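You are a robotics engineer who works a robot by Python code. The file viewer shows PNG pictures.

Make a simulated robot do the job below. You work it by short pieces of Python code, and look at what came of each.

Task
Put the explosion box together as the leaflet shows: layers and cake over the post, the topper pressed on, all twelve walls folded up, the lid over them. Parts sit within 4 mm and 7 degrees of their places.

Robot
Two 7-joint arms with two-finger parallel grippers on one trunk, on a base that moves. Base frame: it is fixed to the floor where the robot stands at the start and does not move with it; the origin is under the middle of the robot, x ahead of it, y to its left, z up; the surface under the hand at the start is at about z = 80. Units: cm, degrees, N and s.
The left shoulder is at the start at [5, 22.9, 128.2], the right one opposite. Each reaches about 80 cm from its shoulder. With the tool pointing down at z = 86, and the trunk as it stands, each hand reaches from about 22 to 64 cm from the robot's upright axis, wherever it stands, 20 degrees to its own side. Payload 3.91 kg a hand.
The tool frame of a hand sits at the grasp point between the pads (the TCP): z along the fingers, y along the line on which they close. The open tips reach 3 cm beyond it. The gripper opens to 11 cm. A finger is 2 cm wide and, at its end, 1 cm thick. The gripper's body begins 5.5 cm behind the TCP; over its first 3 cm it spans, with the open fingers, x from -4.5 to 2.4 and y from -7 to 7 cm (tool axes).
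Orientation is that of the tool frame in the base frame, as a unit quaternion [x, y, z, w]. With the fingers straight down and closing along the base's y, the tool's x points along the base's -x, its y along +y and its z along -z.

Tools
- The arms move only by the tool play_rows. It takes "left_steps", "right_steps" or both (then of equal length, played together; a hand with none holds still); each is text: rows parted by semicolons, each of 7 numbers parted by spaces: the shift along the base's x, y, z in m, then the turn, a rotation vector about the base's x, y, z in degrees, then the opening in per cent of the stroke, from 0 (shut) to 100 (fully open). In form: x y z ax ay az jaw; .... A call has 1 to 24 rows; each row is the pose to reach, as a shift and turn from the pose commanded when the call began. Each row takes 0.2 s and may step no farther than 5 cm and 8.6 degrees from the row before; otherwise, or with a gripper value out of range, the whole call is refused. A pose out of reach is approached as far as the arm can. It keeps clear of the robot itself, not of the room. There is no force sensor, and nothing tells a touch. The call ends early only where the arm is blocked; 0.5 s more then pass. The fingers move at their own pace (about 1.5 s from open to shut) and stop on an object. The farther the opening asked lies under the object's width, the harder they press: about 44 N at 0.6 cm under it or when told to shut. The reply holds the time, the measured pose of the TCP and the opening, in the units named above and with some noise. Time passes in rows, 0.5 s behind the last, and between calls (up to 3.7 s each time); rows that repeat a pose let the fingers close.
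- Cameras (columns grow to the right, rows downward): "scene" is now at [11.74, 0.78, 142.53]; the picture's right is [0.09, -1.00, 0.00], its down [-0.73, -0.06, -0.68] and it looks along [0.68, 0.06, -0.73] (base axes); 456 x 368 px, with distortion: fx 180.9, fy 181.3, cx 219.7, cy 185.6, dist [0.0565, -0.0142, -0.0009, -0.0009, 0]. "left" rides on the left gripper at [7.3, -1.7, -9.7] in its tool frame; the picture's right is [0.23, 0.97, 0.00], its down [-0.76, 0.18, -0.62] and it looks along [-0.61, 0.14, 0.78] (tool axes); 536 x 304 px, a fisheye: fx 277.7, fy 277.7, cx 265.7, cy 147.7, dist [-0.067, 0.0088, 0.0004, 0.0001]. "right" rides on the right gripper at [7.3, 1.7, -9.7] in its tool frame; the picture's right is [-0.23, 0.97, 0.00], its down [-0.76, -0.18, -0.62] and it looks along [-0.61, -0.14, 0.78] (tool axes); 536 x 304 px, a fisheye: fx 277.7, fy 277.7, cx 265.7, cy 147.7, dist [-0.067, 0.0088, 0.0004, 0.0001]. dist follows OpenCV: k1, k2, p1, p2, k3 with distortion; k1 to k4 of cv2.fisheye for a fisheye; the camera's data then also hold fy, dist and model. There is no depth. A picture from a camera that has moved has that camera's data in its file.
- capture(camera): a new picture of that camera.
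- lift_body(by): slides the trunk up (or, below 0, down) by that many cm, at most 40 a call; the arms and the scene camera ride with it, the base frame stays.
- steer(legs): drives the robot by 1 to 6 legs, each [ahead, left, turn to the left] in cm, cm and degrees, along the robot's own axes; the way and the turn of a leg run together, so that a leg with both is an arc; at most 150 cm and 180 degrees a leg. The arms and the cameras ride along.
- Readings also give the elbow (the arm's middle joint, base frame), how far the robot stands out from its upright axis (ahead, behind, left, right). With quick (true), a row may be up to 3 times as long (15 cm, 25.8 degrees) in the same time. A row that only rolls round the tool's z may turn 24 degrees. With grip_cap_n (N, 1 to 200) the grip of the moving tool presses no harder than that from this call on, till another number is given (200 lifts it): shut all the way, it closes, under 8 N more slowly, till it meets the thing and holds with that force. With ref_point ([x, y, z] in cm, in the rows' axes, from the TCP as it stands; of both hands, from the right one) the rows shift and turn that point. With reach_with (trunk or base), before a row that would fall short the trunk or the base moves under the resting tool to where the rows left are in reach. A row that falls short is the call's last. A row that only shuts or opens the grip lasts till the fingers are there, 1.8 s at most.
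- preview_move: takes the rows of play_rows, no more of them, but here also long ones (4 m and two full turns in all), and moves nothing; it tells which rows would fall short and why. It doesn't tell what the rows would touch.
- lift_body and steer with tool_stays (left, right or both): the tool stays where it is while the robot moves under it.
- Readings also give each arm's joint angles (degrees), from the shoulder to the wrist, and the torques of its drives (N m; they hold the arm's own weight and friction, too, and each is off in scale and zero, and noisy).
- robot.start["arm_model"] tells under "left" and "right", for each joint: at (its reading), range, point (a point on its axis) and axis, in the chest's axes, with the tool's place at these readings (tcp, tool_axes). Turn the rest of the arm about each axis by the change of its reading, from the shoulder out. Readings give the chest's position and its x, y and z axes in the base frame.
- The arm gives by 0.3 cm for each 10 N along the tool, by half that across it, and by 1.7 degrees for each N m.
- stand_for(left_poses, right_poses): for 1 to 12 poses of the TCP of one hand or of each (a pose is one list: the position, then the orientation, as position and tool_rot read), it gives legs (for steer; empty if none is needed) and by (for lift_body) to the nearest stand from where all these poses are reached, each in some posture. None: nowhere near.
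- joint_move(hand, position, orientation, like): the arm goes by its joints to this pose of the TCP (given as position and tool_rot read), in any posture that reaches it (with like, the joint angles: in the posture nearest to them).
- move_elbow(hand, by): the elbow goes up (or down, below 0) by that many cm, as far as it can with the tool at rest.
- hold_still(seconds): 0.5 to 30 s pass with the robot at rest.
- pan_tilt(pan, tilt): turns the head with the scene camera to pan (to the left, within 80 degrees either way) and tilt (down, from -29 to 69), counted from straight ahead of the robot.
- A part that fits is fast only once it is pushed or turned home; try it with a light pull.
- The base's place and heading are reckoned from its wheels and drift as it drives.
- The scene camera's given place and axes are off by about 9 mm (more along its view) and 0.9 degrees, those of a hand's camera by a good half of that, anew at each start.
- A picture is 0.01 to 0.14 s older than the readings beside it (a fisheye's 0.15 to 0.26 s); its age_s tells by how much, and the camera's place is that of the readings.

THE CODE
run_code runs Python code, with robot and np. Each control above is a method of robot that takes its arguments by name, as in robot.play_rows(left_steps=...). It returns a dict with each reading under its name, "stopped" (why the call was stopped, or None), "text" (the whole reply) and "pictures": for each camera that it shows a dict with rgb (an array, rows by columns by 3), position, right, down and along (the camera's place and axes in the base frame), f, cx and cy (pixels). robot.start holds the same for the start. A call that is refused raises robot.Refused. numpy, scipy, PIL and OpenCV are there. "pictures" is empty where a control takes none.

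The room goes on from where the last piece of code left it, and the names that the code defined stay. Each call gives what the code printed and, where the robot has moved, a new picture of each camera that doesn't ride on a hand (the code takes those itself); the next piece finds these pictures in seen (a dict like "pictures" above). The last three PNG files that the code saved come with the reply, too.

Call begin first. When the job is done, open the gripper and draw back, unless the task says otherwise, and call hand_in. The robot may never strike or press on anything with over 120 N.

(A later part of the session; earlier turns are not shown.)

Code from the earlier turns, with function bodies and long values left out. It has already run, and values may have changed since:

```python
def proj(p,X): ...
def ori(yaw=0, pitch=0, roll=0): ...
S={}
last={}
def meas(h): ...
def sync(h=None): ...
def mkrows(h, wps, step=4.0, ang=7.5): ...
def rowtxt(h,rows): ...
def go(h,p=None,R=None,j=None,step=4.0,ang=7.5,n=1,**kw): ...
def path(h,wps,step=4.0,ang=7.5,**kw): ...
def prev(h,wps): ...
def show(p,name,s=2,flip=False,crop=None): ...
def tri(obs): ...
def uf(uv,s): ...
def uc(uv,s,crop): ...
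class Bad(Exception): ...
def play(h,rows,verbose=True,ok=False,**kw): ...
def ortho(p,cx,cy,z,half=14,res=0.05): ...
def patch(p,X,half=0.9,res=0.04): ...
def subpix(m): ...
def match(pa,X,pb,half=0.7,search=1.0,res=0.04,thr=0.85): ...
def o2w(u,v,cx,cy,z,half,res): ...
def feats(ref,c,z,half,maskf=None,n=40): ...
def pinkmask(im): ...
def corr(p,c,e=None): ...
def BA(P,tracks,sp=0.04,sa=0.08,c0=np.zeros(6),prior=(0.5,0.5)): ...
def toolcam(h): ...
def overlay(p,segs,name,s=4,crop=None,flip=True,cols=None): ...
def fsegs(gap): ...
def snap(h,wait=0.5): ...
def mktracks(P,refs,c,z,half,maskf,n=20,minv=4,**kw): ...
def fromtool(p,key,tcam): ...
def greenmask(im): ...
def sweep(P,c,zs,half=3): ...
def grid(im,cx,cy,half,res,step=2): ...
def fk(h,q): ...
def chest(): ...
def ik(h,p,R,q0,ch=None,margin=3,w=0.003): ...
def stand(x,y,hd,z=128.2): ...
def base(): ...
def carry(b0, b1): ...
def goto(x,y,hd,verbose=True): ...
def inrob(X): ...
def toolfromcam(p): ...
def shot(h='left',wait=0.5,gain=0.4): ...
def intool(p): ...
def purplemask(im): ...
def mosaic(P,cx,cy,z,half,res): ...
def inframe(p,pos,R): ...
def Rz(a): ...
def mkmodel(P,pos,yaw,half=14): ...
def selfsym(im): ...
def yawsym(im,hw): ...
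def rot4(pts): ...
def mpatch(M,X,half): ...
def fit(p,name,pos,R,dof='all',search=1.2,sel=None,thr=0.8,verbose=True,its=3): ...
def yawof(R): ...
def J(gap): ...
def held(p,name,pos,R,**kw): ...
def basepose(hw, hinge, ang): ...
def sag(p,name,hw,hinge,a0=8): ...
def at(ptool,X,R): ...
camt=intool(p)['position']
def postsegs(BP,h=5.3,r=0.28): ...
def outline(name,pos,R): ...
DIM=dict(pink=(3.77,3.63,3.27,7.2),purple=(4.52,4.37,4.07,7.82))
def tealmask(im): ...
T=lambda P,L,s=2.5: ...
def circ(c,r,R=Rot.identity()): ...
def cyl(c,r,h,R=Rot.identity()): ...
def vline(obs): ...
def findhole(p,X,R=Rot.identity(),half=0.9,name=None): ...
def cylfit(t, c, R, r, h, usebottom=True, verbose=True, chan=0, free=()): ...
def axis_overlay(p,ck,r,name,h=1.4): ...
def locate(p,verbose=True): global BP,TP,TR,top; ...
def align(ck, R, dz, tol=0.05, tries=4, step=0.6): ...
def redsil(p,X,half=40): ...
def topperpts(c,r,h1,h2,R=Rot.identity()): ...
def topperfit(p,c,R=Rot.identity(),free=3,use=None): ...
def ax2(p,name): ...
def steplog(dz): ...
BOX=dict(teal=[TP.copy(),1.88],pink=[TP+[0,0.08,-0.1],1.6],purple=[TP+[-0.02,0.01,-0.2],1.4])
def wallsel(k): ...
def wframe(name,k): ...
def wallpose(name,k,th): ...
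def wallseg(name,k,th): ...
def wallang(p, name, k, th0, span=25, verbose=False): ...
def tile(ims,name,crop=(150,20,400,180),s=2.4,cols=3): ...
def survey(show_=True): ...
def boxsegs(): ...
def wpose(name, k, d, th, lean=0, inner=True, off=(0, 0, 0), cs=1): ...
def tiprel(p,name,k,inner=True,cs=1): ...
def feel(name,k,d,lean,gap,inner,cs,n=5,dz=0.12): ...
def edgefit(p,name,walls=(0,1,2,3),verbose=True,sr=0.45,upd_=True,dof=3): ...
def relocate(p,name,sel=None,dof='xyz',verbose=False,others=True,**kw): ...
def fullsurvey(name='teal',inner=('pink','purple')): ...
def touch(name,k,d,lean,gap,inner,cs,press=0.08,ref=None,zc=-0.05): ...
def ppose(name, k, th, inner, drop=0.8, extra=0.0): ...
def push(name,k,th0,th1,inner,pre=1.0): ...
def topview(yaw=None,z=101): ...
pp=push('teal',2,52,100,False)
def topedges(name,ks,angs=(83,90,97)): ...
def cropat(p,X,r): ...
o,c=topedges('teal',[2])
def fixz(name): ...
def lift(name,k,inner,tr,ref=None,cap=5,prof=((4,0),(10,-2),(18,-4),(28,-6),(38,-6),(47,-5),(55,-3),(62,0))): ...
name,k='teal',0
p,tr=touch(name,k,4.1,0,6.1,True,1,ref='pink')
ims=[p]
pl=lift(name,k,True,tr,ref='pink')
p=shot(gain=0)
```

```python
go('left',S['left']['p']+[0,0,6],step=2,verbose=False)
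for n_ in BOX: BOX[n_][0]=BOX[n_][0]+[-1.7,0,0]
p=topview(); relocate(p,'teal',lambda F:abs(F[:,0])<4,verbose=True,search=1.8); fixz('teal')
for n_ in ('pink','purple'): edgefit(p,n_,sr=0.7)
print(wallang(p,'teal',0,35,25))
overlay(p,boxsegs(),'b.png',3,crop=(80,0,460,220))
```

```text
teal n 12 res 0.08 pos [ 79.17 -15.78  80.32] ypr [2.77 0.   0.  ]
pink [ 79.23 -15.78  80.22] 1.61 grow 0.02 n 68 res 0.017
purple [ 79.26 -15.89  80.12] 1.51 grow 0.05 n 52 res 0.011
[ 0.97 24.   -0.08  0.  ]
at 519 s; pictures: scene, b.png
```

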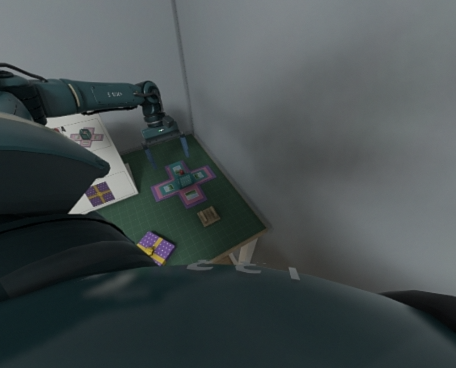

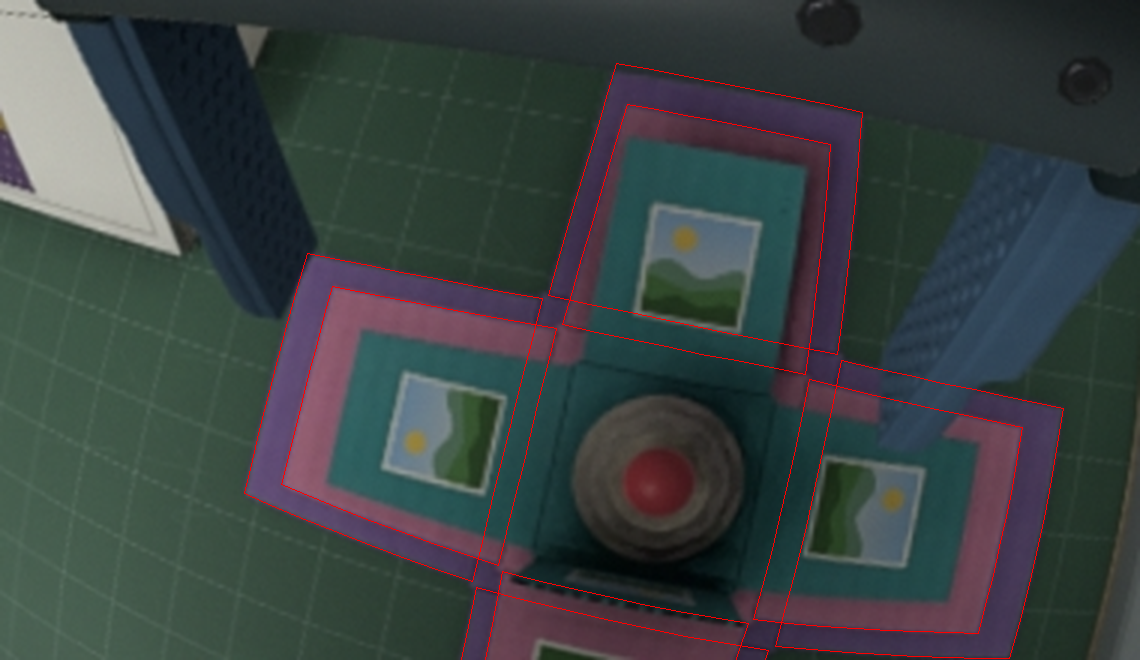

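```python
def deeplift(name,k,inner,th0,th1=66,d=4.6,depth=0.8,cap=4):
    h,w0,w1,L=DIM[name]; wd=2*(w0+(w1-w0)*d/L); depth=min(depth,d*np.sin(np.radians(th0))-0.15)
    W=lambda th,up=0: wpose(name,k,d,th,0,inner,(0,0,-depth+up),1)
    P_,R_=W(th0); zt=BOX['purple'][0][2]+12.5
    go('left',[P_[0],P_[1],max(zt,S['left']['p'][2]-6)],R_,J(wd+1.2),verbose=False)
    go('left',*W(th0,3.0),step=2,verbose=False); go('left',n=3,verbose=False)
    p=shot(); a=wallang(p,name,k,th0,6) if th0<40 or inner else None; print('seen',a)
    if a is not None and a[0]>0.8:
        th0=a[1]; sh=Rz(BOX[name][1]).apply([a[2],a[3],0])
        for n in BOX: BOX[n][0]=BOX[n][0]+sh
    go('left',*W(th0),step=1,verbose=False)
    go('left',j=J(wd-1.0),grip_cap_n=cap,verbose=False); g0=last['left_finger_gap']
    ths=np.linspace(th0,th1,int((th1-th0)/5)+2)[1:]
    path('left',[(*W(t,0.1*(t-th0)/(th1-th0)),None) for t in ths],verbose=False)
    print('gap',g0,last['left_finger_gap'],'width',round(wd,2))
    p=shot(gain=0,wait=0)
    go('left',j=J(wd+1.2),verbose=False)
    p2=shot(gain=0)
    go('left',S['left']['p']+[0,0,5],step=2,verbose=False)
    return p,p2
pa,pb=deeplift('teal',0,True,24)
print(wallang(pa,'teal',0,62,14),wallang(pb,'teal',0,54,14))
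tile([pa,pb],'a.png',crop=(150,0,400,180),cols=2,s=3)
```

```text
seen [ 0.96 26.   -0.04  0.08]
gap 5.05 5.05 width 5.19
[ 0.69 64.    0.    0.08] [ 0.67 64.   -0.4  -0.08]
at 529 s; pictures: scene, a.png
```

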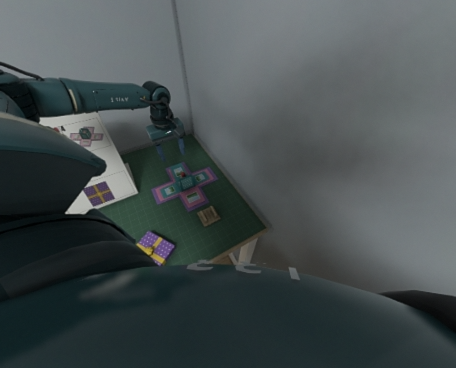

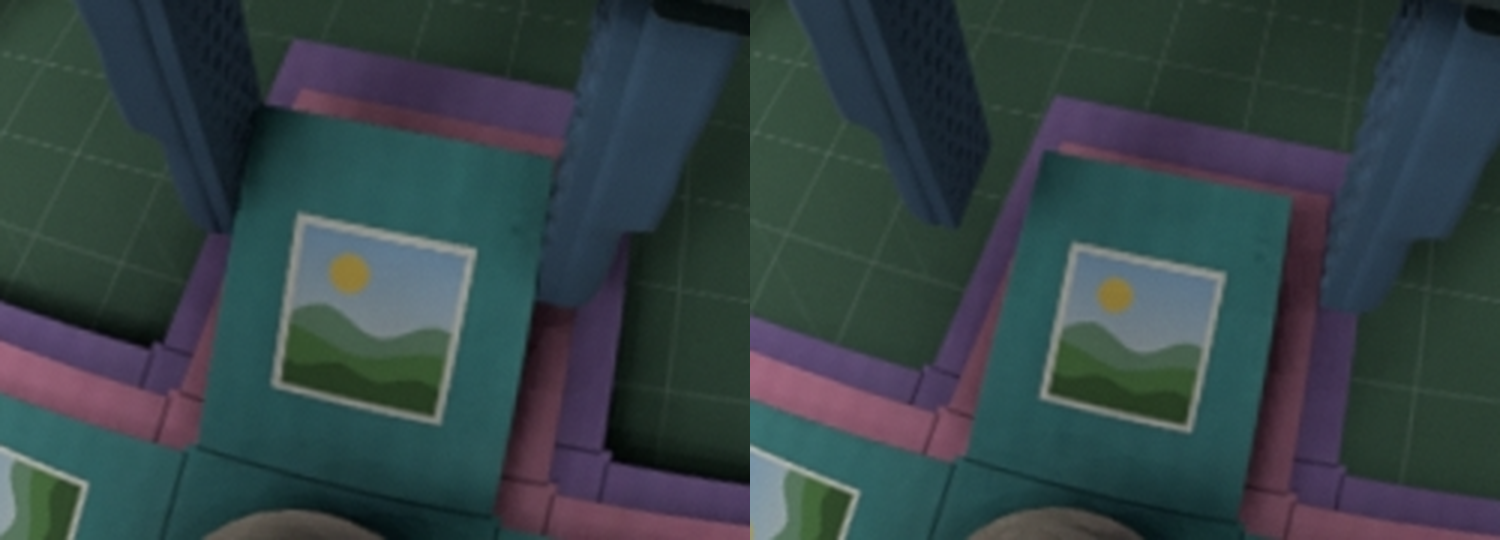

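```python
for n_ in BOX: BOX[n_][0]=BOX[n_][0]+[-2.0,0,0]
p=topview(z=104); relocate(p,'teal',lambda F:abs(F[:,0])<4,verbose=True,search=1.8); fixz('teal')
for n_ in ('pink','purple'): edgefit(p,n_,sr=0.7)
print(wallang(p,'teal',0,35,25))
overlay(p,boxsegs(),'b.png',3,crop=(80,0,460,220))
```

```text
teal n 11 res 0.06 pos [ 77.62 -15.71  80.35] ypr [2.7 0.  0. ]
pink [ 77.7  -15.71  80.25] 1.53 grow 0.02 n 71 res 0.011
purple [ 77.71 -15.82  80.15] 1.42 grow 0.06 n 61 res 0.01
[ 0.96 28.   -0.04  0.  ]
at 532 s; pictures: scene, b.png
```

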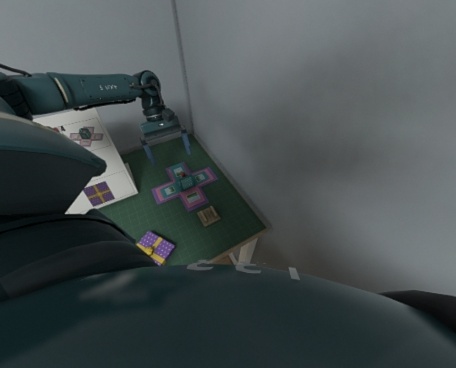

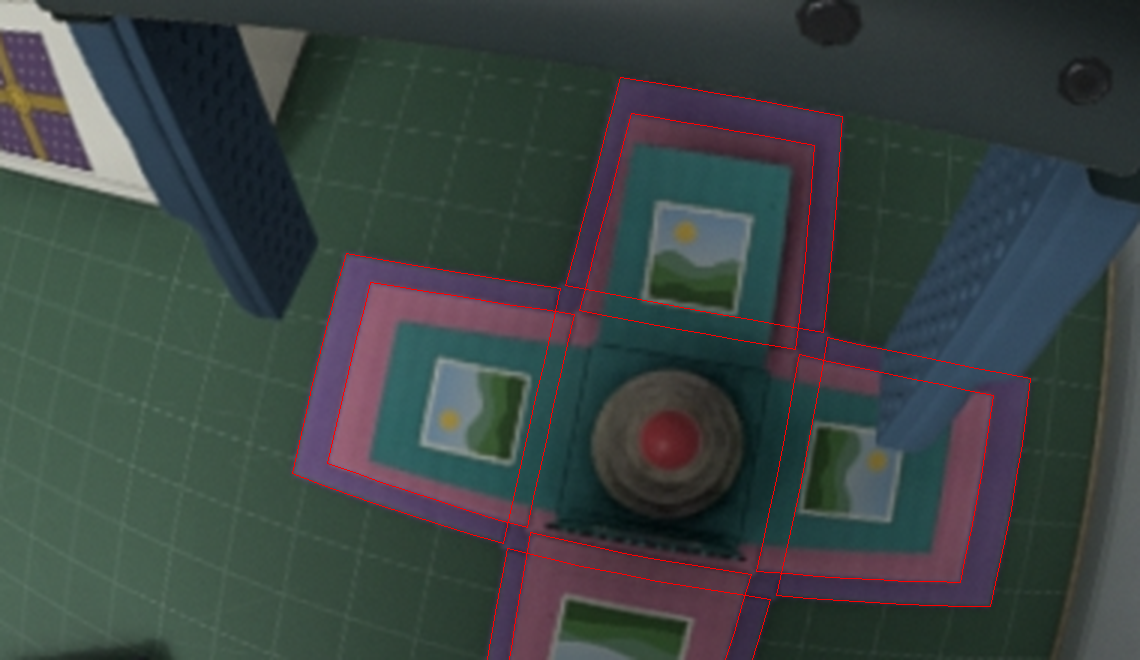

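```python
def push(name,k,th0,th1,inner,pre=0.9,back=True):
    L=DIM[name][3]; d0=min(2.0,L*np.sin(np.radians(th0))-0.35) if th0<75 else 0.8
    drop=lambda t: 0.8+(d0-0.8)*np.clip((75-t)/max(75-th0,1),0,1) if d0>0.8 else d0+(0.8-d0)*np.clip((t-45)/30,0,1)
    P_,R_=ppose(name,k,th0,inner,drop(th0),extra=pre)
    top_=BOX['purple'][0][2]+8+3+1.5
    go('left',[P_[0],P_[1],max(top_,S['left']['p'][2]-8)],R_,0,verbose=False); go('left',[P_[0],P_[1],top_],n=2,verbose=False)
    go('left',P_,R_,step=1.5,verbose=False)
    n=max(2,int((th1-th0)/3.5)); ths=np.linspace(th0,th1,n+1)
    path('left',[(*ppose(name,k,t,inner,drop(t)),None) for t in ths],step=0.45,verbose=False)
    p=shot(gain=0)
    path('left',[(*ppose(name,k,t,inner),None) for t in np.linspace(th1,max(th1-20,80),5)]+[(*ppose(name,k,max(th1-20,80),inner,extra=0.6),None)],step=0.6,verbose=False)
    go('left',[*S['left']['p'][:2],top_+1],step=2,verbose=False)
    return p
pp=push('teal',0,27,96.5,True)
p=topview(); relocate(p,'teal',lambda F:abs(F[:,0])<4,verbose=True,search=1.5); fixz('teal')
for n_ in ('pink','purple'): edgefit(p,n_,sr=0.6)
o,c=topedges('teal',[0,2]); overlay(p,o,'a.png',8,crop=cropat(p,BOX['teal'][0],70),cols=c)
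show(pp,'b.png',3,True,crop=(130,0,420,200))
```

```text
teal n 12 res 0.07 pos [ 77.   -15.66  80.34] ypr [7.87 0.   0.  ]
pink [ 77.1  -15.66  80.24] 1.99 grow 0.02 n 58 res 0.014
purple [ 77.12 -15.75  80.14] 1.86 grow 0.05 n 50 res 0.006
at 550 s; pictures: scene, a.png, b.png
```

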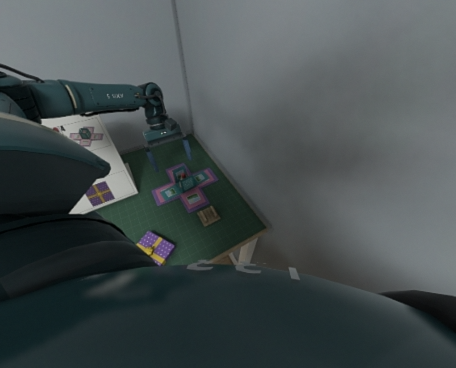

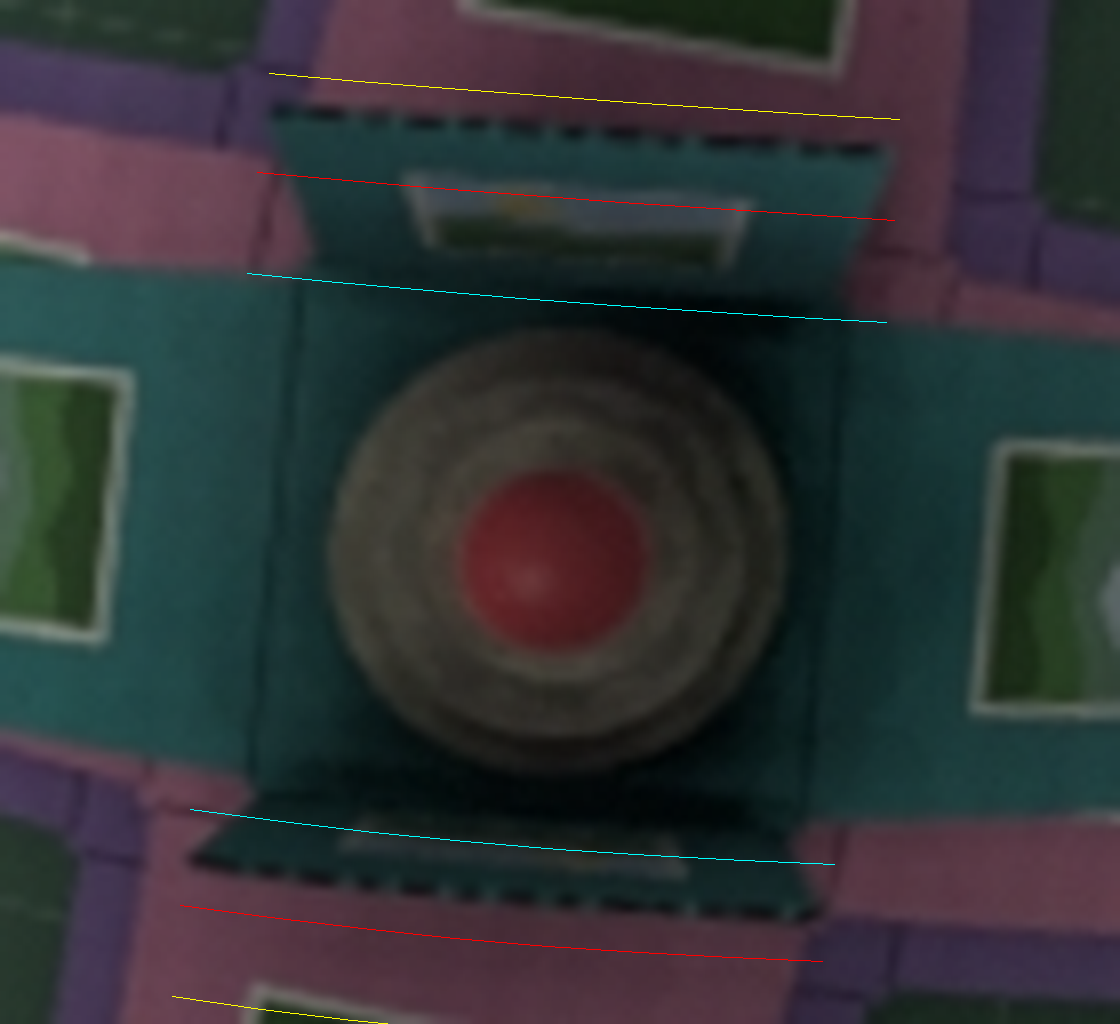

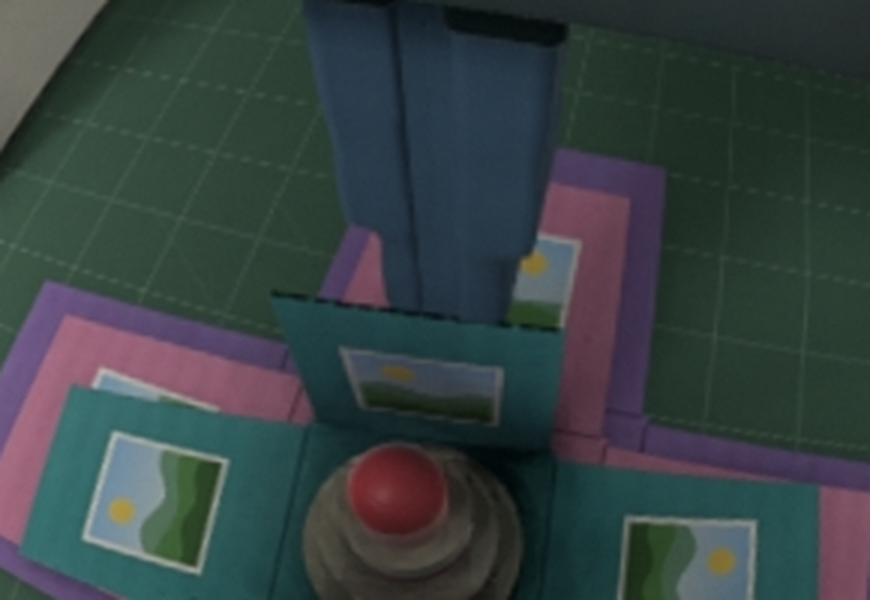

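```python
def square(name,k,inner,ang,ref='purple',hz=None,cap=3):
    h,w0,w1,L=DIM[name]; hz=hz or L-1.5; wd=2*(w0+(w1-w0)*hz/L)
    def pose(c,yw):
        R=Rz(yw+90*k); X=c+R.apply([h+(hz+0.5)/np.tan(np.radians(ang)),0,hz]); Rt=ori(yw+90*k+(0 if inner else 180),0)
        return at(np.array([0,0,3.]),X,Rt),Rt
    c,yw=BOX[name]; P_,R_=pose(c,yw)
    go('left',P_+[0,0,5],R_,J(wd+1.2),verbose=False); go('left',n=3,verbose=False)
    go('left',P_,R_,step=1,verbose=False)
    go('left',j=J(wd-1.0),grip_cap_n=cap,verbose=False); print('gap',last['left_finger_gap'],round(wd,2))
    c2=np.r_[BOX[ref][0][:2],c[2]]; y2=BOX[ref][1]
    path('left',[(*pose(c+(c2-c)*t,yw+(y2-yw)*t),None) for t in np.linspace(0,1,7)[1:]],verbose=False)
    go('left',j=J(wd+1.2),verbose=False); go('left',S['left']['p']+[0,0,5],step=1.5,verbose=False)
    BOX[name]=[c2,y2]
square('teal',2,False,93.4)
def look(name,sel,edges,tops,nm='a.png',z=101,r=70):
    p=topview(z=z); relocate(p,name,sel,verbose=True,search=1.5); fixz(name)
    for n_ in edges: edgefit(p,n_,sr=0.6)
    o=[];c=[]
    for n_,ks in tops: o1,c1=topedges(n_,ks); o+=o1; c+=c1
    overlay(p,o,nm,560/r,crop=cropat(p,BOX['teal'][0],r),cols=c); return p
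p=look('teal',lambda F:abs(F[:,0])<4,('pink','purple'),[('teal',[0,2])])
```

```text
gap 5.08 5.15
teal n 11 res 0.06 pos [ 77.15 -15.73  80.41] ypr [4.49 0.   0.  ]
pink [ 77.09 -15.69  80.31] 2.02 grow 0.02 n 66 res 0.011
purple [ 77.1  -15.77  80.21] 1.87 grow 0.06 n 56 res 0.011
at 561 s; pictures: scene, a.png
```

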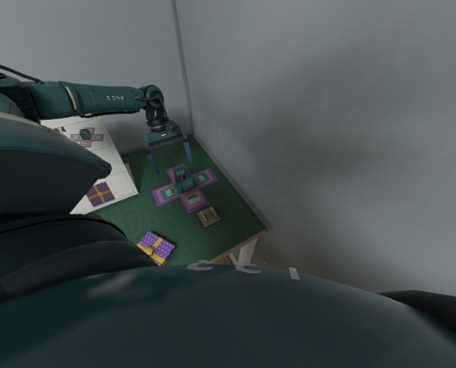

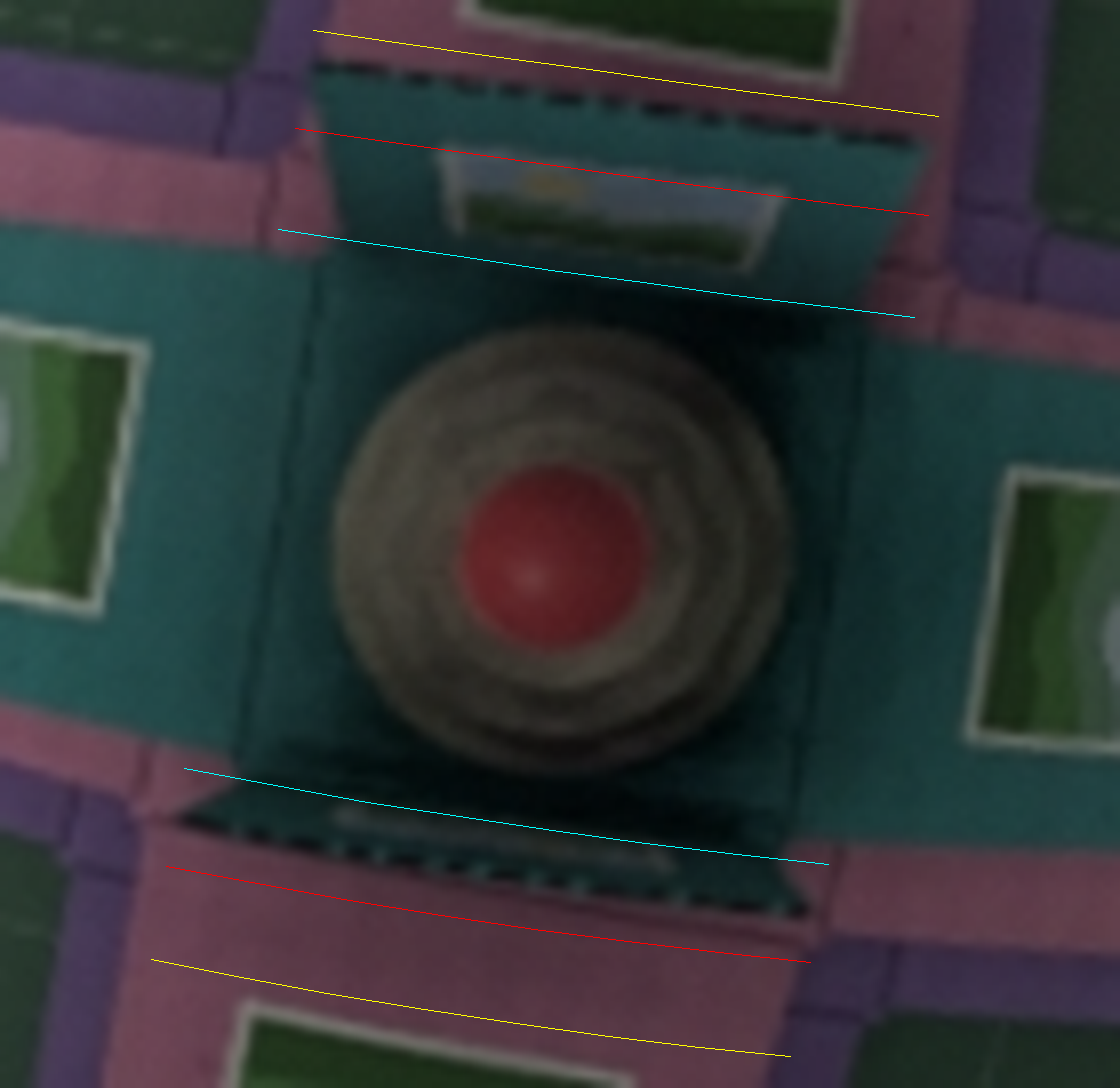

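```python
def push(name,k,th0,th1,inner,pre=0.9,gap=None,yawref=None):
    L=DIM[name][3]; d0=min(2.0,L*np.sin(np.radians(th0))-0.35) if th0<75 else 0.8
    gap=gap if gap is not None else dict(teal=2.0,pink=3.4,purple=5.0)[name]
    drop=lambda t: 0.8+(d0-0.8)*np.clip((75-t)/max(75-th0,1),0,1) if d0>0.8 else d0+(0.8-d0)*np.clip((t-45)/30,0,1)
    P_,R_=ppose(name,k,th0,inner,drop(th0),extra=pre)
    top_=BOX['purple'][0][2]+8+3+1.5
    go('left',[P_[0],P_[1],max(top_,S['left']['p'][2]-8)],R_,J(gap),verbose=False); go('left',[P_[0],P_[1],top_],n=2,verbose=False)
    go('left',P_,R_,step=1.5,verbose=False)
    n=max(2,int((th1-th0)/3.5)); ths=np.linspace(th0,th1,n+1)
    path('left',[(*ppose(name,k,t,inner,drop(t)),None) for t in ths],step=0.45,verbose=False)
    p=shot(gain=0)
    path('left',[(*ppose(name,k,t,inner),None) for t in np.linspace(th1,max(th1-14,80),4)]+[(*ppose(name,k,max(th1-14,80),inner,extra=0.5),None)],step=0.6,verbose=False)
    go('left',[*S['left']['p'][:2],top_+1],step=2,verbose=False)
    return p
def square(name,k,inner,ang,ref='purple',hz=None,cap=3,over=1.0):
    h,w0,w1,L=DIM[name]; hz=hz or L-1.5; wd=2*(w0+(w1-w0)*hz/L)
    def pose(c,yw):
        R=Rz(yw+90*k); X=c+R.apply([h+(hz+0.5)/np.tan(np.radians(ang)),0,hz]); Rt=ori(yw+90*k+(0 if inner else 180),0)
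        return at(np.array([0,0,3.]),X,Rt),Rt
    c,yw=BOX[name]; P_,R_=pose(c,yw)
    go('left',P_+[0,0,5],R_,J(wd+1.2),verbose=False); go('left',n=3,verbose=False)
    go('left',P_,R_,step=1,verbose=False)
    go('left',j=J(wd-1.0),grip_cap_n=cap,verbose=False); print('gap',last['left_finger_gap'],round(wd,2))
    c2=np.r_[BOX[ref][0][:2],c[2]]; y2=BOX[ref][1]; y3=y2+np.sign(y2-yw)*over
    path('left',[(*pose(c+(c2-c)*t,yw+(y3-yw)*t),None) for t in np.linspace(0,1,7)[1:]],verbose=False)
    go('left',j=J(wd+1.2),verbose=False); go('left',S['left']['p']+[0,0,5],step=1.5,verbose=False)
    BOX[name]=[c2,y2]
pp=push('teal',0,85,95.5,True,pre=0.5)
square('teal',2,False,93.4,over=1.5,cap=5)
p=look('teal',lambda F:abs(F[:,0])<4,('pink','purple'),[('teal',[0,2])])
```

```text
gap 5.05 5.15
teal n 12 res 0.06 pos [ 77.07 -15.71  80.34] ypr [1.95 0.   0.  ]
pink [ 77.07 -15.65  80.24] 1.94 grow 0.02 n 66 res 0.011
purple [ 77.08 -15.75  80.14] 1.82 grow 0.06 n 56 res 0.008
at 580 s; pictures: scene, a.png
```

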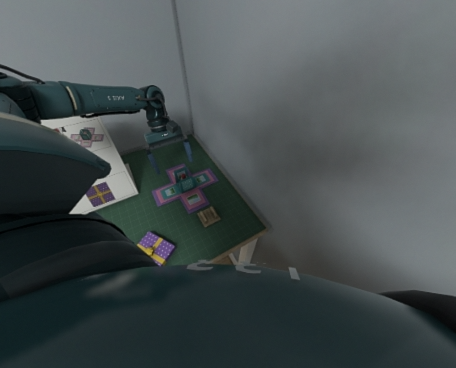

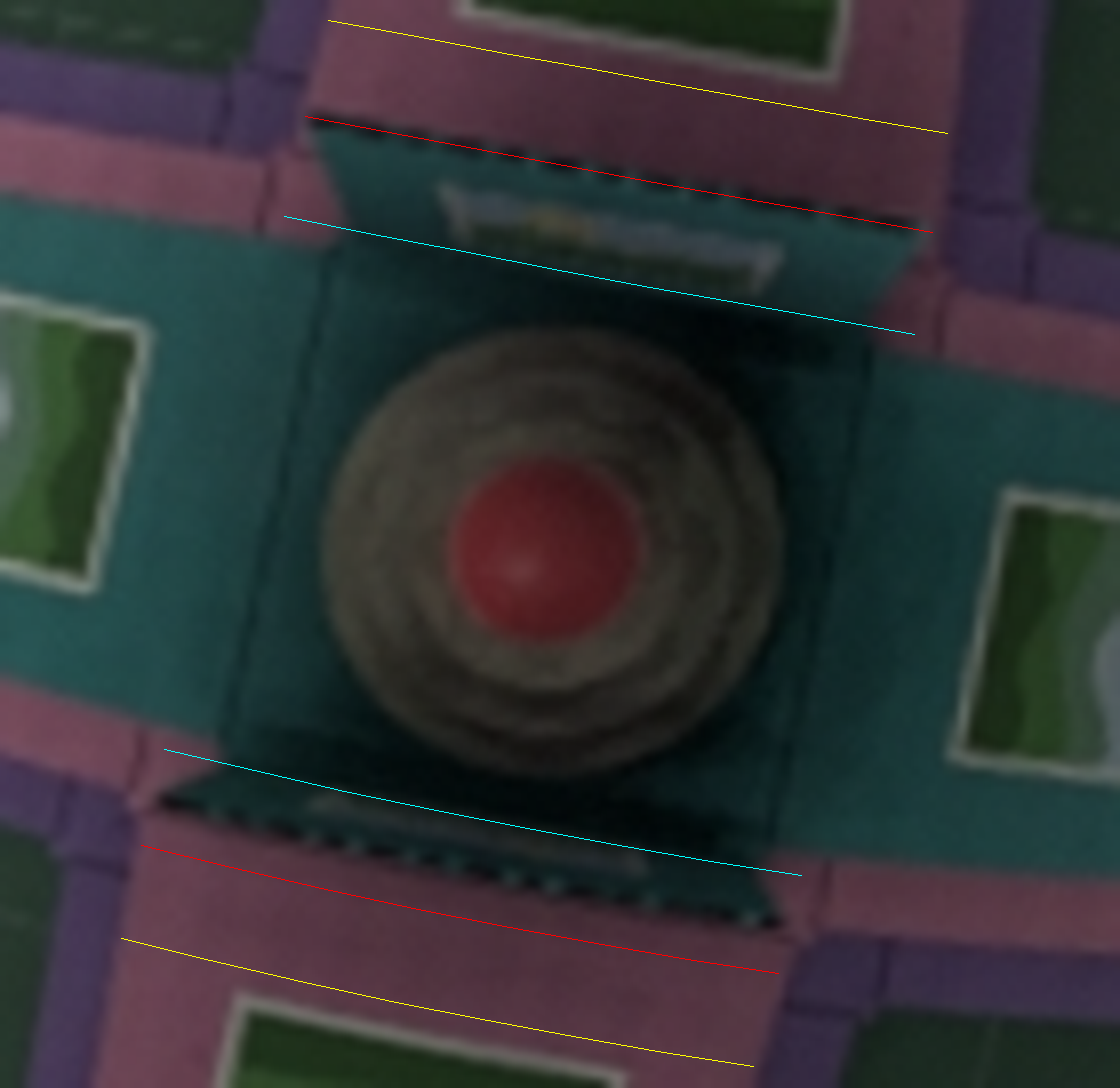

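```python
def bend(name,k,inner,a0,a1,cap=4):
    h,w0,w1,L=DIM[name]; hz=L-1.4; wd=2*(w0+(w1-w0)*hz/L); H,R=wframe(name,k); yw=BOX[name][1]+90*k
    def pose(a):
        X=H+R.apply([hz*np.cos(np.radians(a)),0,hz*np.sin(np.radians(a))]); ln=a-a0
        Rt=ori(yw,ln) if inner else ori(yw+180,-ln)
        return at(np.array([0,0,3.]),X,Rt),Rt
    P_,R_=pose(a0)
    go('left',P_+[0,0,5],R_,J(wd+1.2),verbose=False); go('left',n=3,verbose=False)
    go('left',P_,R_,step=1,verbose=False)
    go('left',j=J(wd-1.0),grip_cap_n=cap,verbose=False); print('gap',last['left_finger_gap'],round(wd,2))
    path('left',[(*pose(a),None) for a in np.linspace(a0,a1,6)[1:]],verbose=False)
    go('left',j=J(wd+1.2),verbose=False); go('left',S['left']['p']+[0,0,5],step=1.5,verbose=False)
bend('teal',2,False,93.3,86)
p=look('teal',lambda F:abs(F[:,0])<4,('pink','purple'),[('teal',[0,2])])
```

```text
gap 5.06 5.14
teal n 12 res 0.06 pos [ 77.16 -15.65  80.27] ypr [2.66 0.   0.  ]
pink [ 77.16 -15.61  80.17] 1.84 grow 0.02 n 66 res 0.009
purple [ 77.18 -15.7   80.07] 1.72 grow 0.06 n 55 res 0.01
at 592 s; pictures: scene, a.png
```

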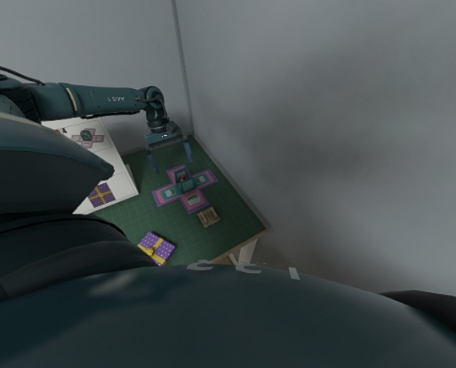

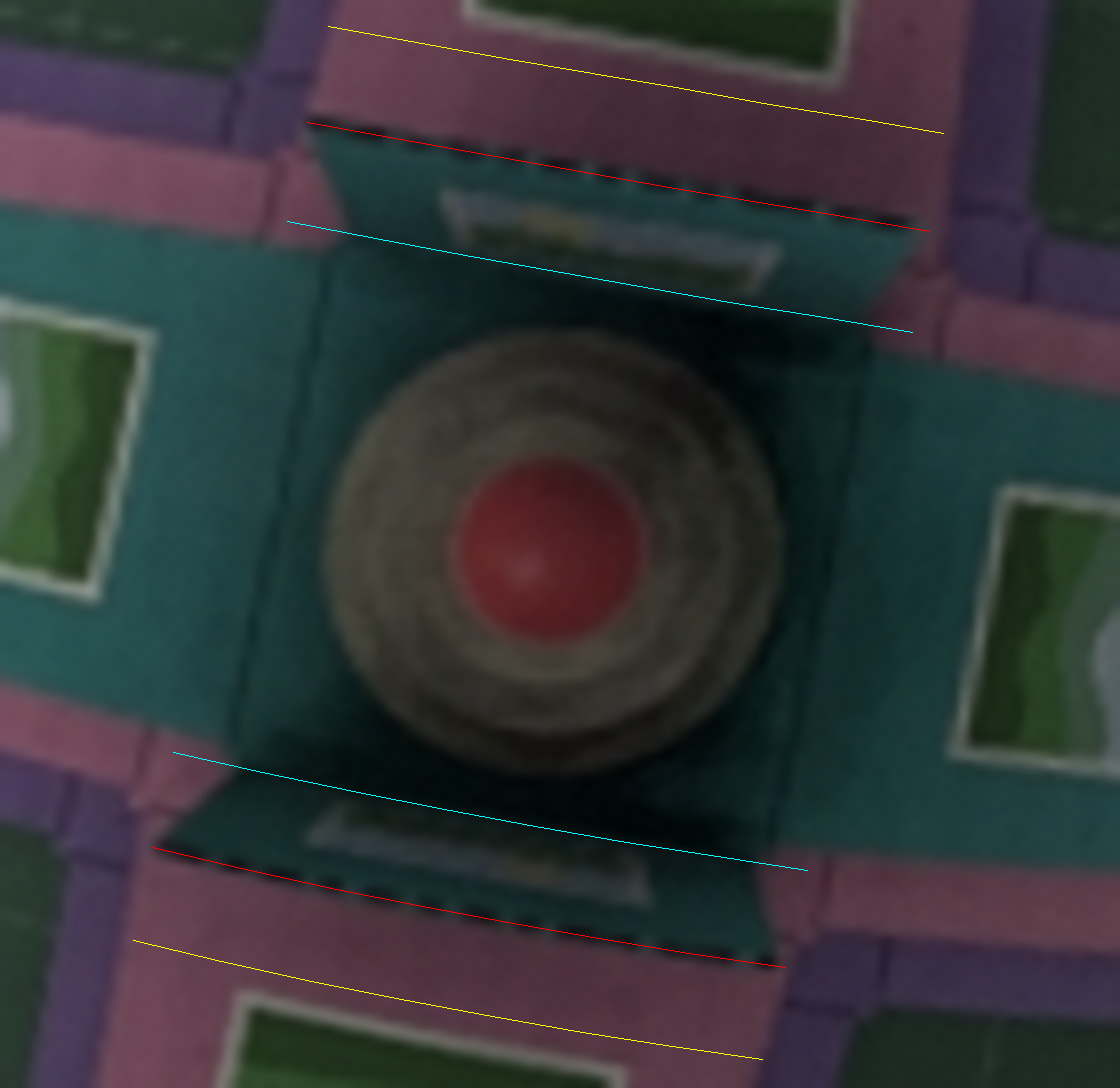

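```python
PROF=((3,0),(7,-3),(12,-8),(18,-13),(25,-16),(31,-16))
def start(name,k,inner,prof=PROF,d=None,ref=None,gap=None):
    h,w0,w1,L=DIM[name]; d=d or L-2.4; wd=2*(w0+(w1-w0)*d/L); ref=ref or dict(teal='pink',pink='purple',purple='purple')[name]
    p,tr=touch(name,k,d,0,gap or wd+0.75,inner,1,ref=ref); ims=[p]
    pl=lift(name,k,inner,tr,ref=ref,prof=prof)
    if pl is not None: ims.append(pl)
    go('left',j=J(wd+1.2),verbose=False)
    go('left',S['left']['p']+[0,0,2],step=1,verbose=False)
    p=shot(); ims.append(p); tile(ims,'b.png',crop=(150,0,400,180))
    return p
c=BOX['teal'][0]; go('left',[c[0],c[1]+6,97],ori(92,0),J(6.2),verbose=False); print(last['left_joint angles'])
p=start('teal',1,True); print(wallang(p,'teal',1,20,20))
```

```text
[75.4, 92.8, -86.7, 111.5, -93.8, 79.2, -6.8]
touch [ 4.14 -0.08 -0.06] dtq [-0.19  0.2  -0.27  0.14]
gap 5.1 4.97 width 5.24
[ 0.51 40.    0.2  -0.4 ]
at 607 s; pictures: scene, b.png
```

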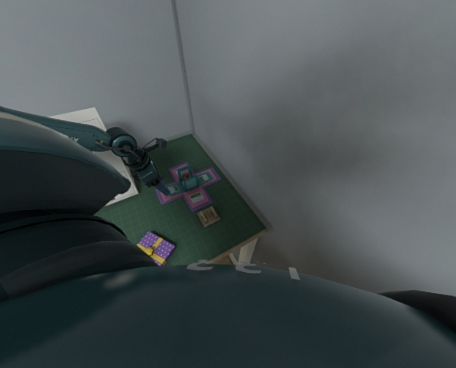

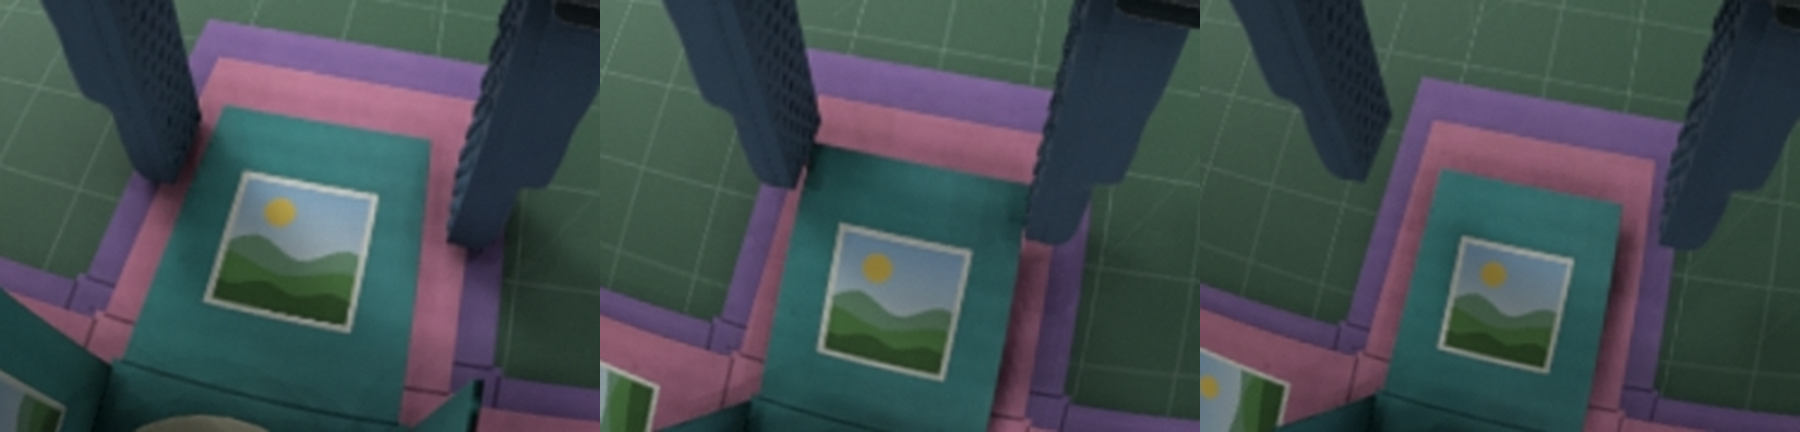

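```python
def shiftbox(v):
    for n in BOX: BOX[n][0]=BOX[n][0]+np.array(v,float)
def wsel(*ks): return lambda F:np.any([wallsel(k)(F) for k in ks],0)
def look2(yaw,fits,edges,tops=(),nm='a.png',z=101,r=100,search=1.8):
    p=topview(yaw,z); first=True
    for name,ks in fits:
        if relocate(p,name,wsel(*ks),verbose=True,search=search if first else 1.0,others=first) and first: fixz(name); zref=name; first=False
    if not first: fixz(zref)
    for n_,ks in edges: edgefit(p,n_,ks,sr=0.6)
    o=boxsegs() if not tops else [];c=['red']*len(o)
    for n_,ks in tops: o1,c1=topedges(n_,ks); o+=o1; c+=c1
    overlay(p,o,nm,560/r,crop=cropat(p,BOX['teal'][0],r),cols=c); return p
go('left',S['left']['p']+[0,0,6],step=2,verbose=False)
shiftbox([0,-1.4,0])
p=look2(92,[('pink',(0,2)),('teal',(3,))],[('purple',(0,1,2,3))],r=140)
print(wallang(p,'teal',1,20,20))
```

```text
pink n 12 res 0.07 pos [ 77.15 -17.01  80.1 ] ypr [1.64 0.   0.  ]
fit failed 2
purple [ 77.17 -17.1   80.  ] 1.6 grow 0.09 n 57 res 0.01
[ 0.99 12.    0.12 -0.12]
at 610 s; pictures: scene, a.png
```

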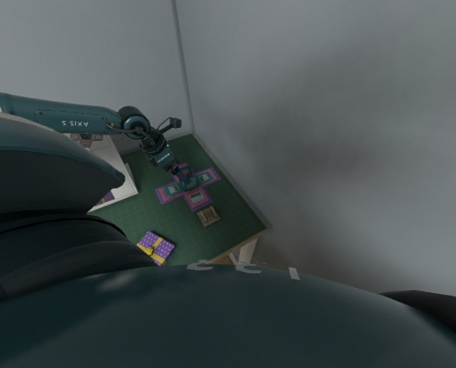

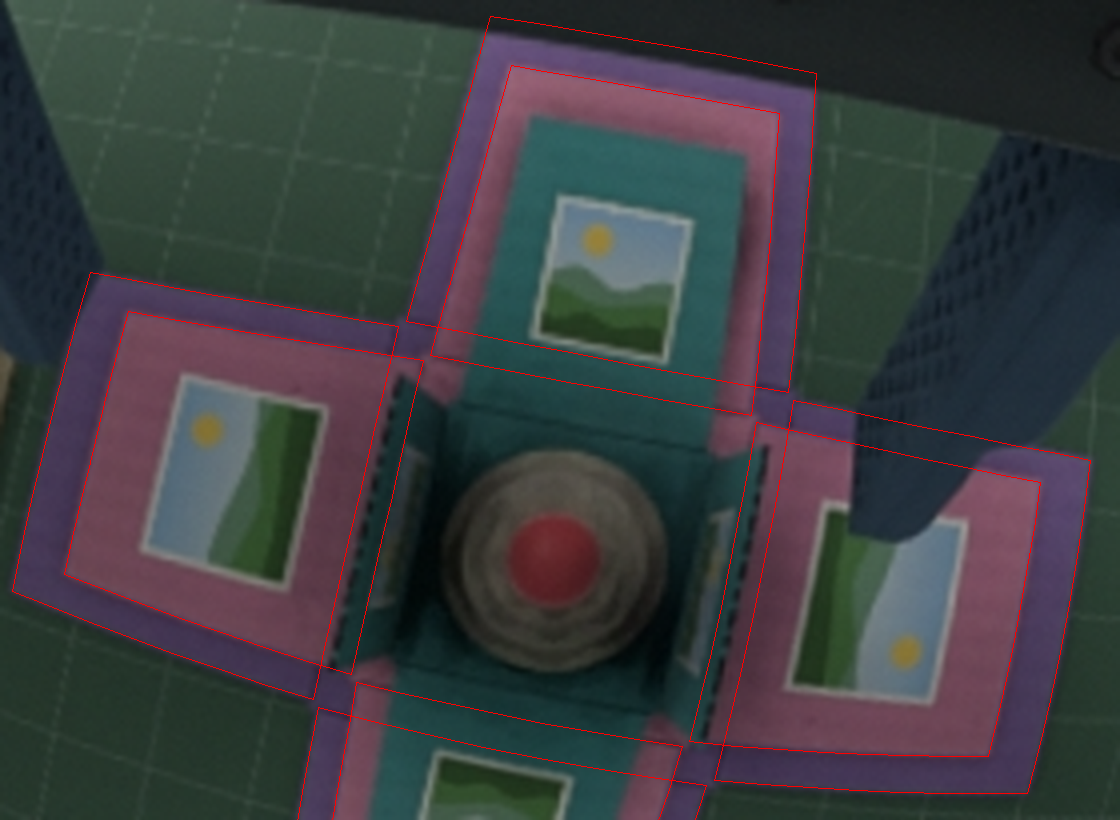

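```python
BOX['teal'][1]=1.6; BOX['teal'][0][:2]=BOX['purple'][0][:2]+[0,-0.03]
def push2(name,k,th0,inner,ref,th1=95.5,mid=70):
    L=DIM[name][3]; d0=min(2.0,L*np.sin(np.radians(th0))-0.3)
    gap=dict(teal=2.0,pink=3.4,purple=5.0)[name]
    drop=lambda t: 0.8+(d0-0.8)*np.clip((75-t)/max(75-th0,1),0,1) if d0>0.8 else d0+(0.8-d0)*np.clip((t-55)/20,0,1)
    ex=lambda t: -0.2*np.clip((70-t)/30,0,1)
    P_,R_=ppose(name,k,th0,inner,drop(th0),extra=0.7)
    top_=BOX['purple'][0][2]+8+3+1.5
    go('left',[P_[0],P_[1],max(top_,S['left']['p'][2]-8)],R_,J(gap),verbose=False); go('left',[P_[0],P_[1],top_],n=2,verbose=False)
    go('left',P_+[0,0,1],R_,step=1.5,verbose=False); p=shot(); go('left',P_,R_,step=0.5,verbose=False)
    go('left',*ppose(name,k,th0,inner,drop(th0),ex(th0)),step=0.25,verbose=False)
    ths=np.linspace(th0,mid,int((mid-th0)/3)+2)[1:]
    path('left',[(*ppose(name,k,t,inner,drop(t),ex(t)),None) for t in ths],step=0.45,verbose=False)
    p1=shot(gain=0); c0=BOX[name][0].copy(); ok=relocate(p1,ref[0],wsel(*ref[1]),verbose=True,search=1.5); fixz(ref[0]); print('box moved',BOX[name][0]-c0)
    if not ok: return p1,None
    tr=tiprel(p1,name,k,inner); t1=np.degrees(np.arccos(np.clip((tr[0]-0.08)/L,-1,1))); print('tip',tr,'wall',round(t1,1))
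    ths=np.linspace(t1,th1,int((th1-t1)/3)+2)[1:]
    path('left',[(*ppose(name,k,t,inner,0.8),None) for t in ths],step=0.4,verbose=False)
    p2=shot(gain=0); c0=BOX[name][0].copy(); relocate(p2,ref[0],wsel(*ref[1])); fixz(ref[0]); tr=tiprel(p2,name,k,inner); print('box moved',BOX[name][0]-c0,'pushed to',round(np.degrees(np.arctan2(tr[2],tr[0]-0.08)),1))
    path('left',[(*ppose(name,k,t,inner),None) for t in np.linspace(th1,82,4)]+[(*ppose(name,k,82,inner,extra=0.5),None)],step=0.6,verbose=False)
    go('left',[*S['left']['p'][:2],top_+1],step=2,verbose=False)
    return p1,p2
pa,pb=push2('teal',1,12,True,('pink',(0,2,1)))
tile([q for q in (pa,pb) if q is not None],'b.png',crop=(100,0,450,200),cols=2)
```

```text
pink n 4 res 0.28 pos [ 77.95 -16.7   81.31] ypr [9.95 0.   0.  ]
box moved [0.8  0.32 1.21]
tip [2.05 0.07 4.12] wall 72.6
box moved [-0.77 -1.17 -1.19] pushed to 86.0
at 629 s; pictures: scene, b.png
```

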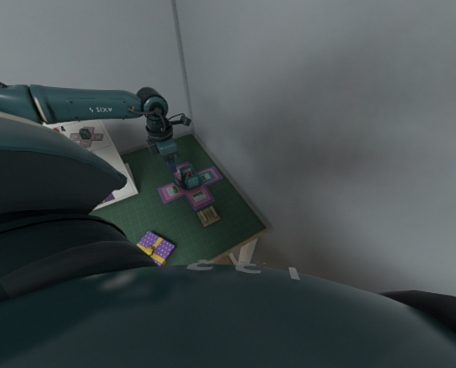

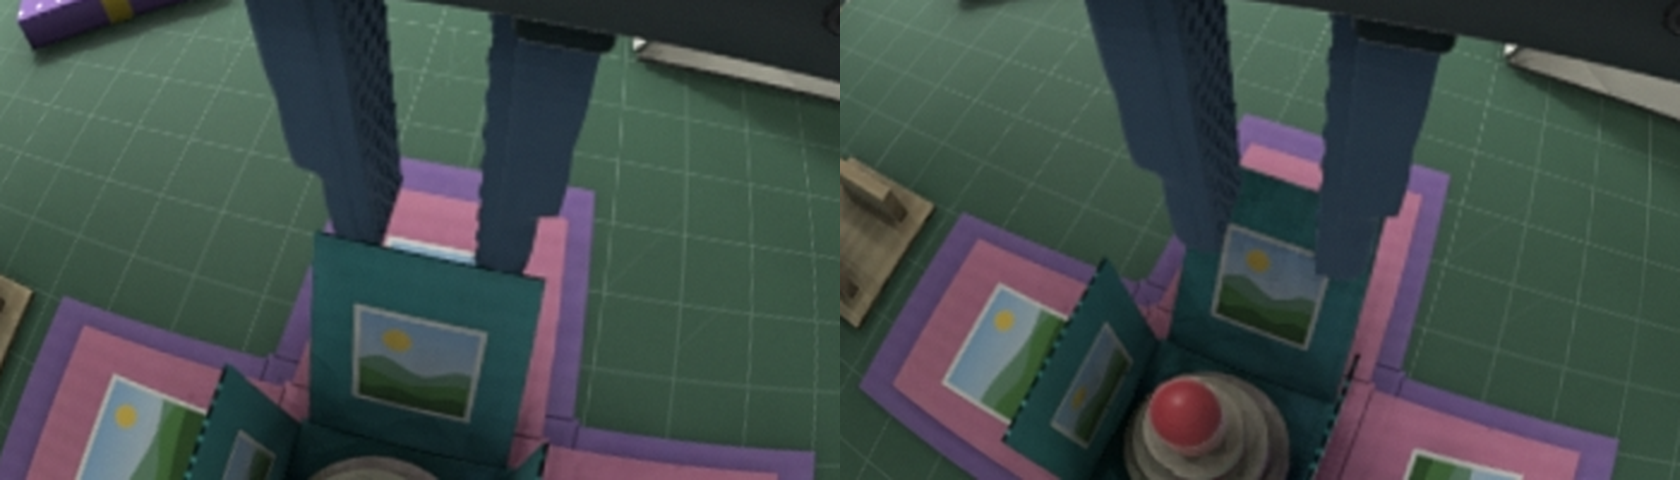

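```python
BOX=dict(teal=[np.array([77.17,-17.9,80.3]),1.6],pink=[np.array([77.15,-17.8,80.2]),1.6],purple=[np.array([77.17,-17.9,80.1]),1.6])
p=look2(92,[('pink',(0,2))],[('purple',(0,1,2,3))],r=140)
print(wallang(p,'teal',1,40,30))
```

```text
pink n 11 res 0.08 pos [ 77.22 -17.83  80.13] ypr [1.89 0.   0.  ]
purple [ 77.22 -17.9   80.03] 2.04 grow 0.09 n 56 res 0.011
[ 0.95 56.    0.04 -0.2 ]
at 631 s; pictures: scene, a.png
```

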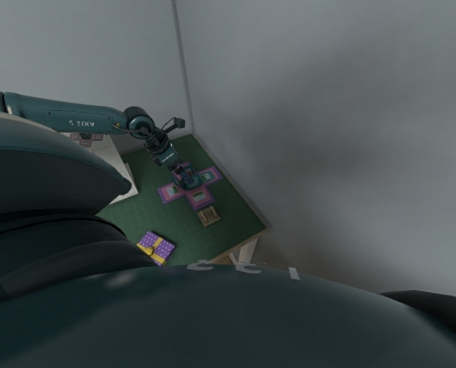

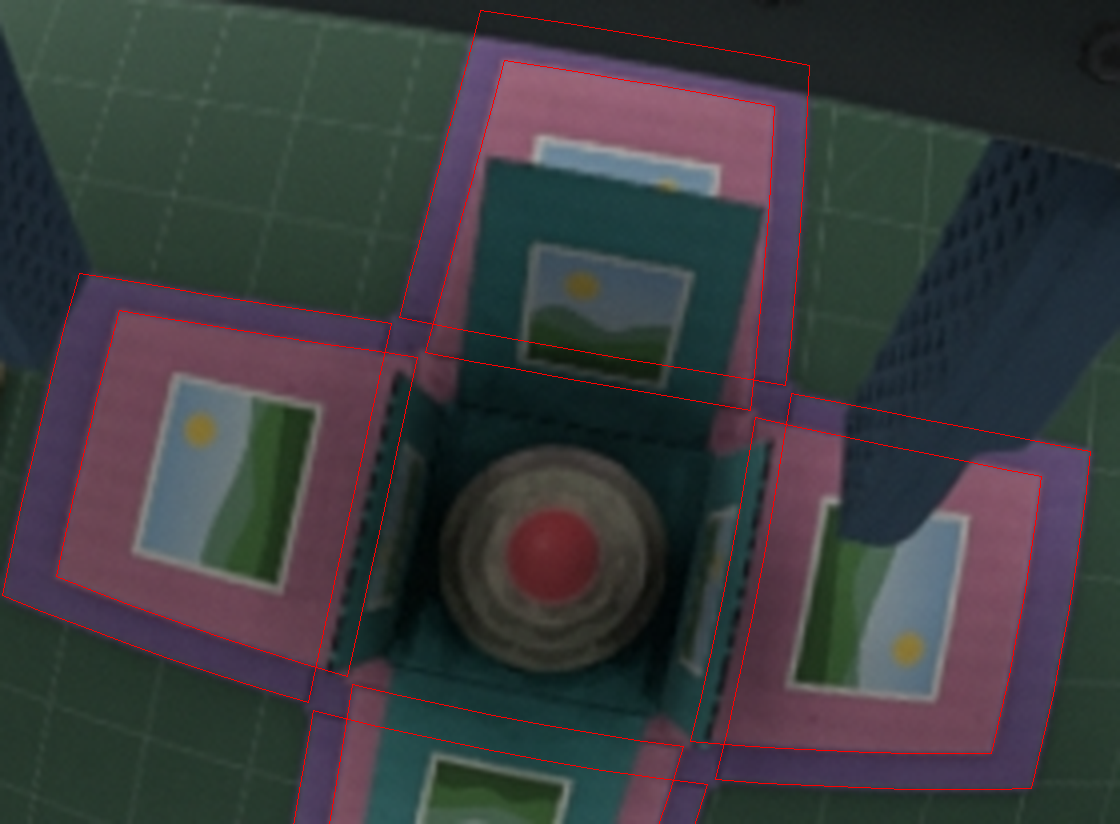

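```python
BOX['teal'][1]=1.7; BOX['teal'][0][:2]=BOX['purple'][0][:2]+[0,-0.08]
pp=push('teal',1,55,95.5,True,pre=0.6)
p=look2(2,[('pink',(0,1,2)),('teal',(3,))],[('purple',(0,1,2,3))],[('teal',(0,1,2))],r=70)
```

```text
pink n 13 res 0.08 pos [ 77.24 -17.78  80.2 ] ypr [1.87 0.   0.  ]
teal n 6 res 0.04 pos [ 77.22 -17.95  80.46] ypr [1.25 0.   0.  ]
purple [ 77.24 -17.86  80.1 ] 2.03 grow 0.08 n 56 res 0.008
at 647 s; pictures: scene, a.png
```

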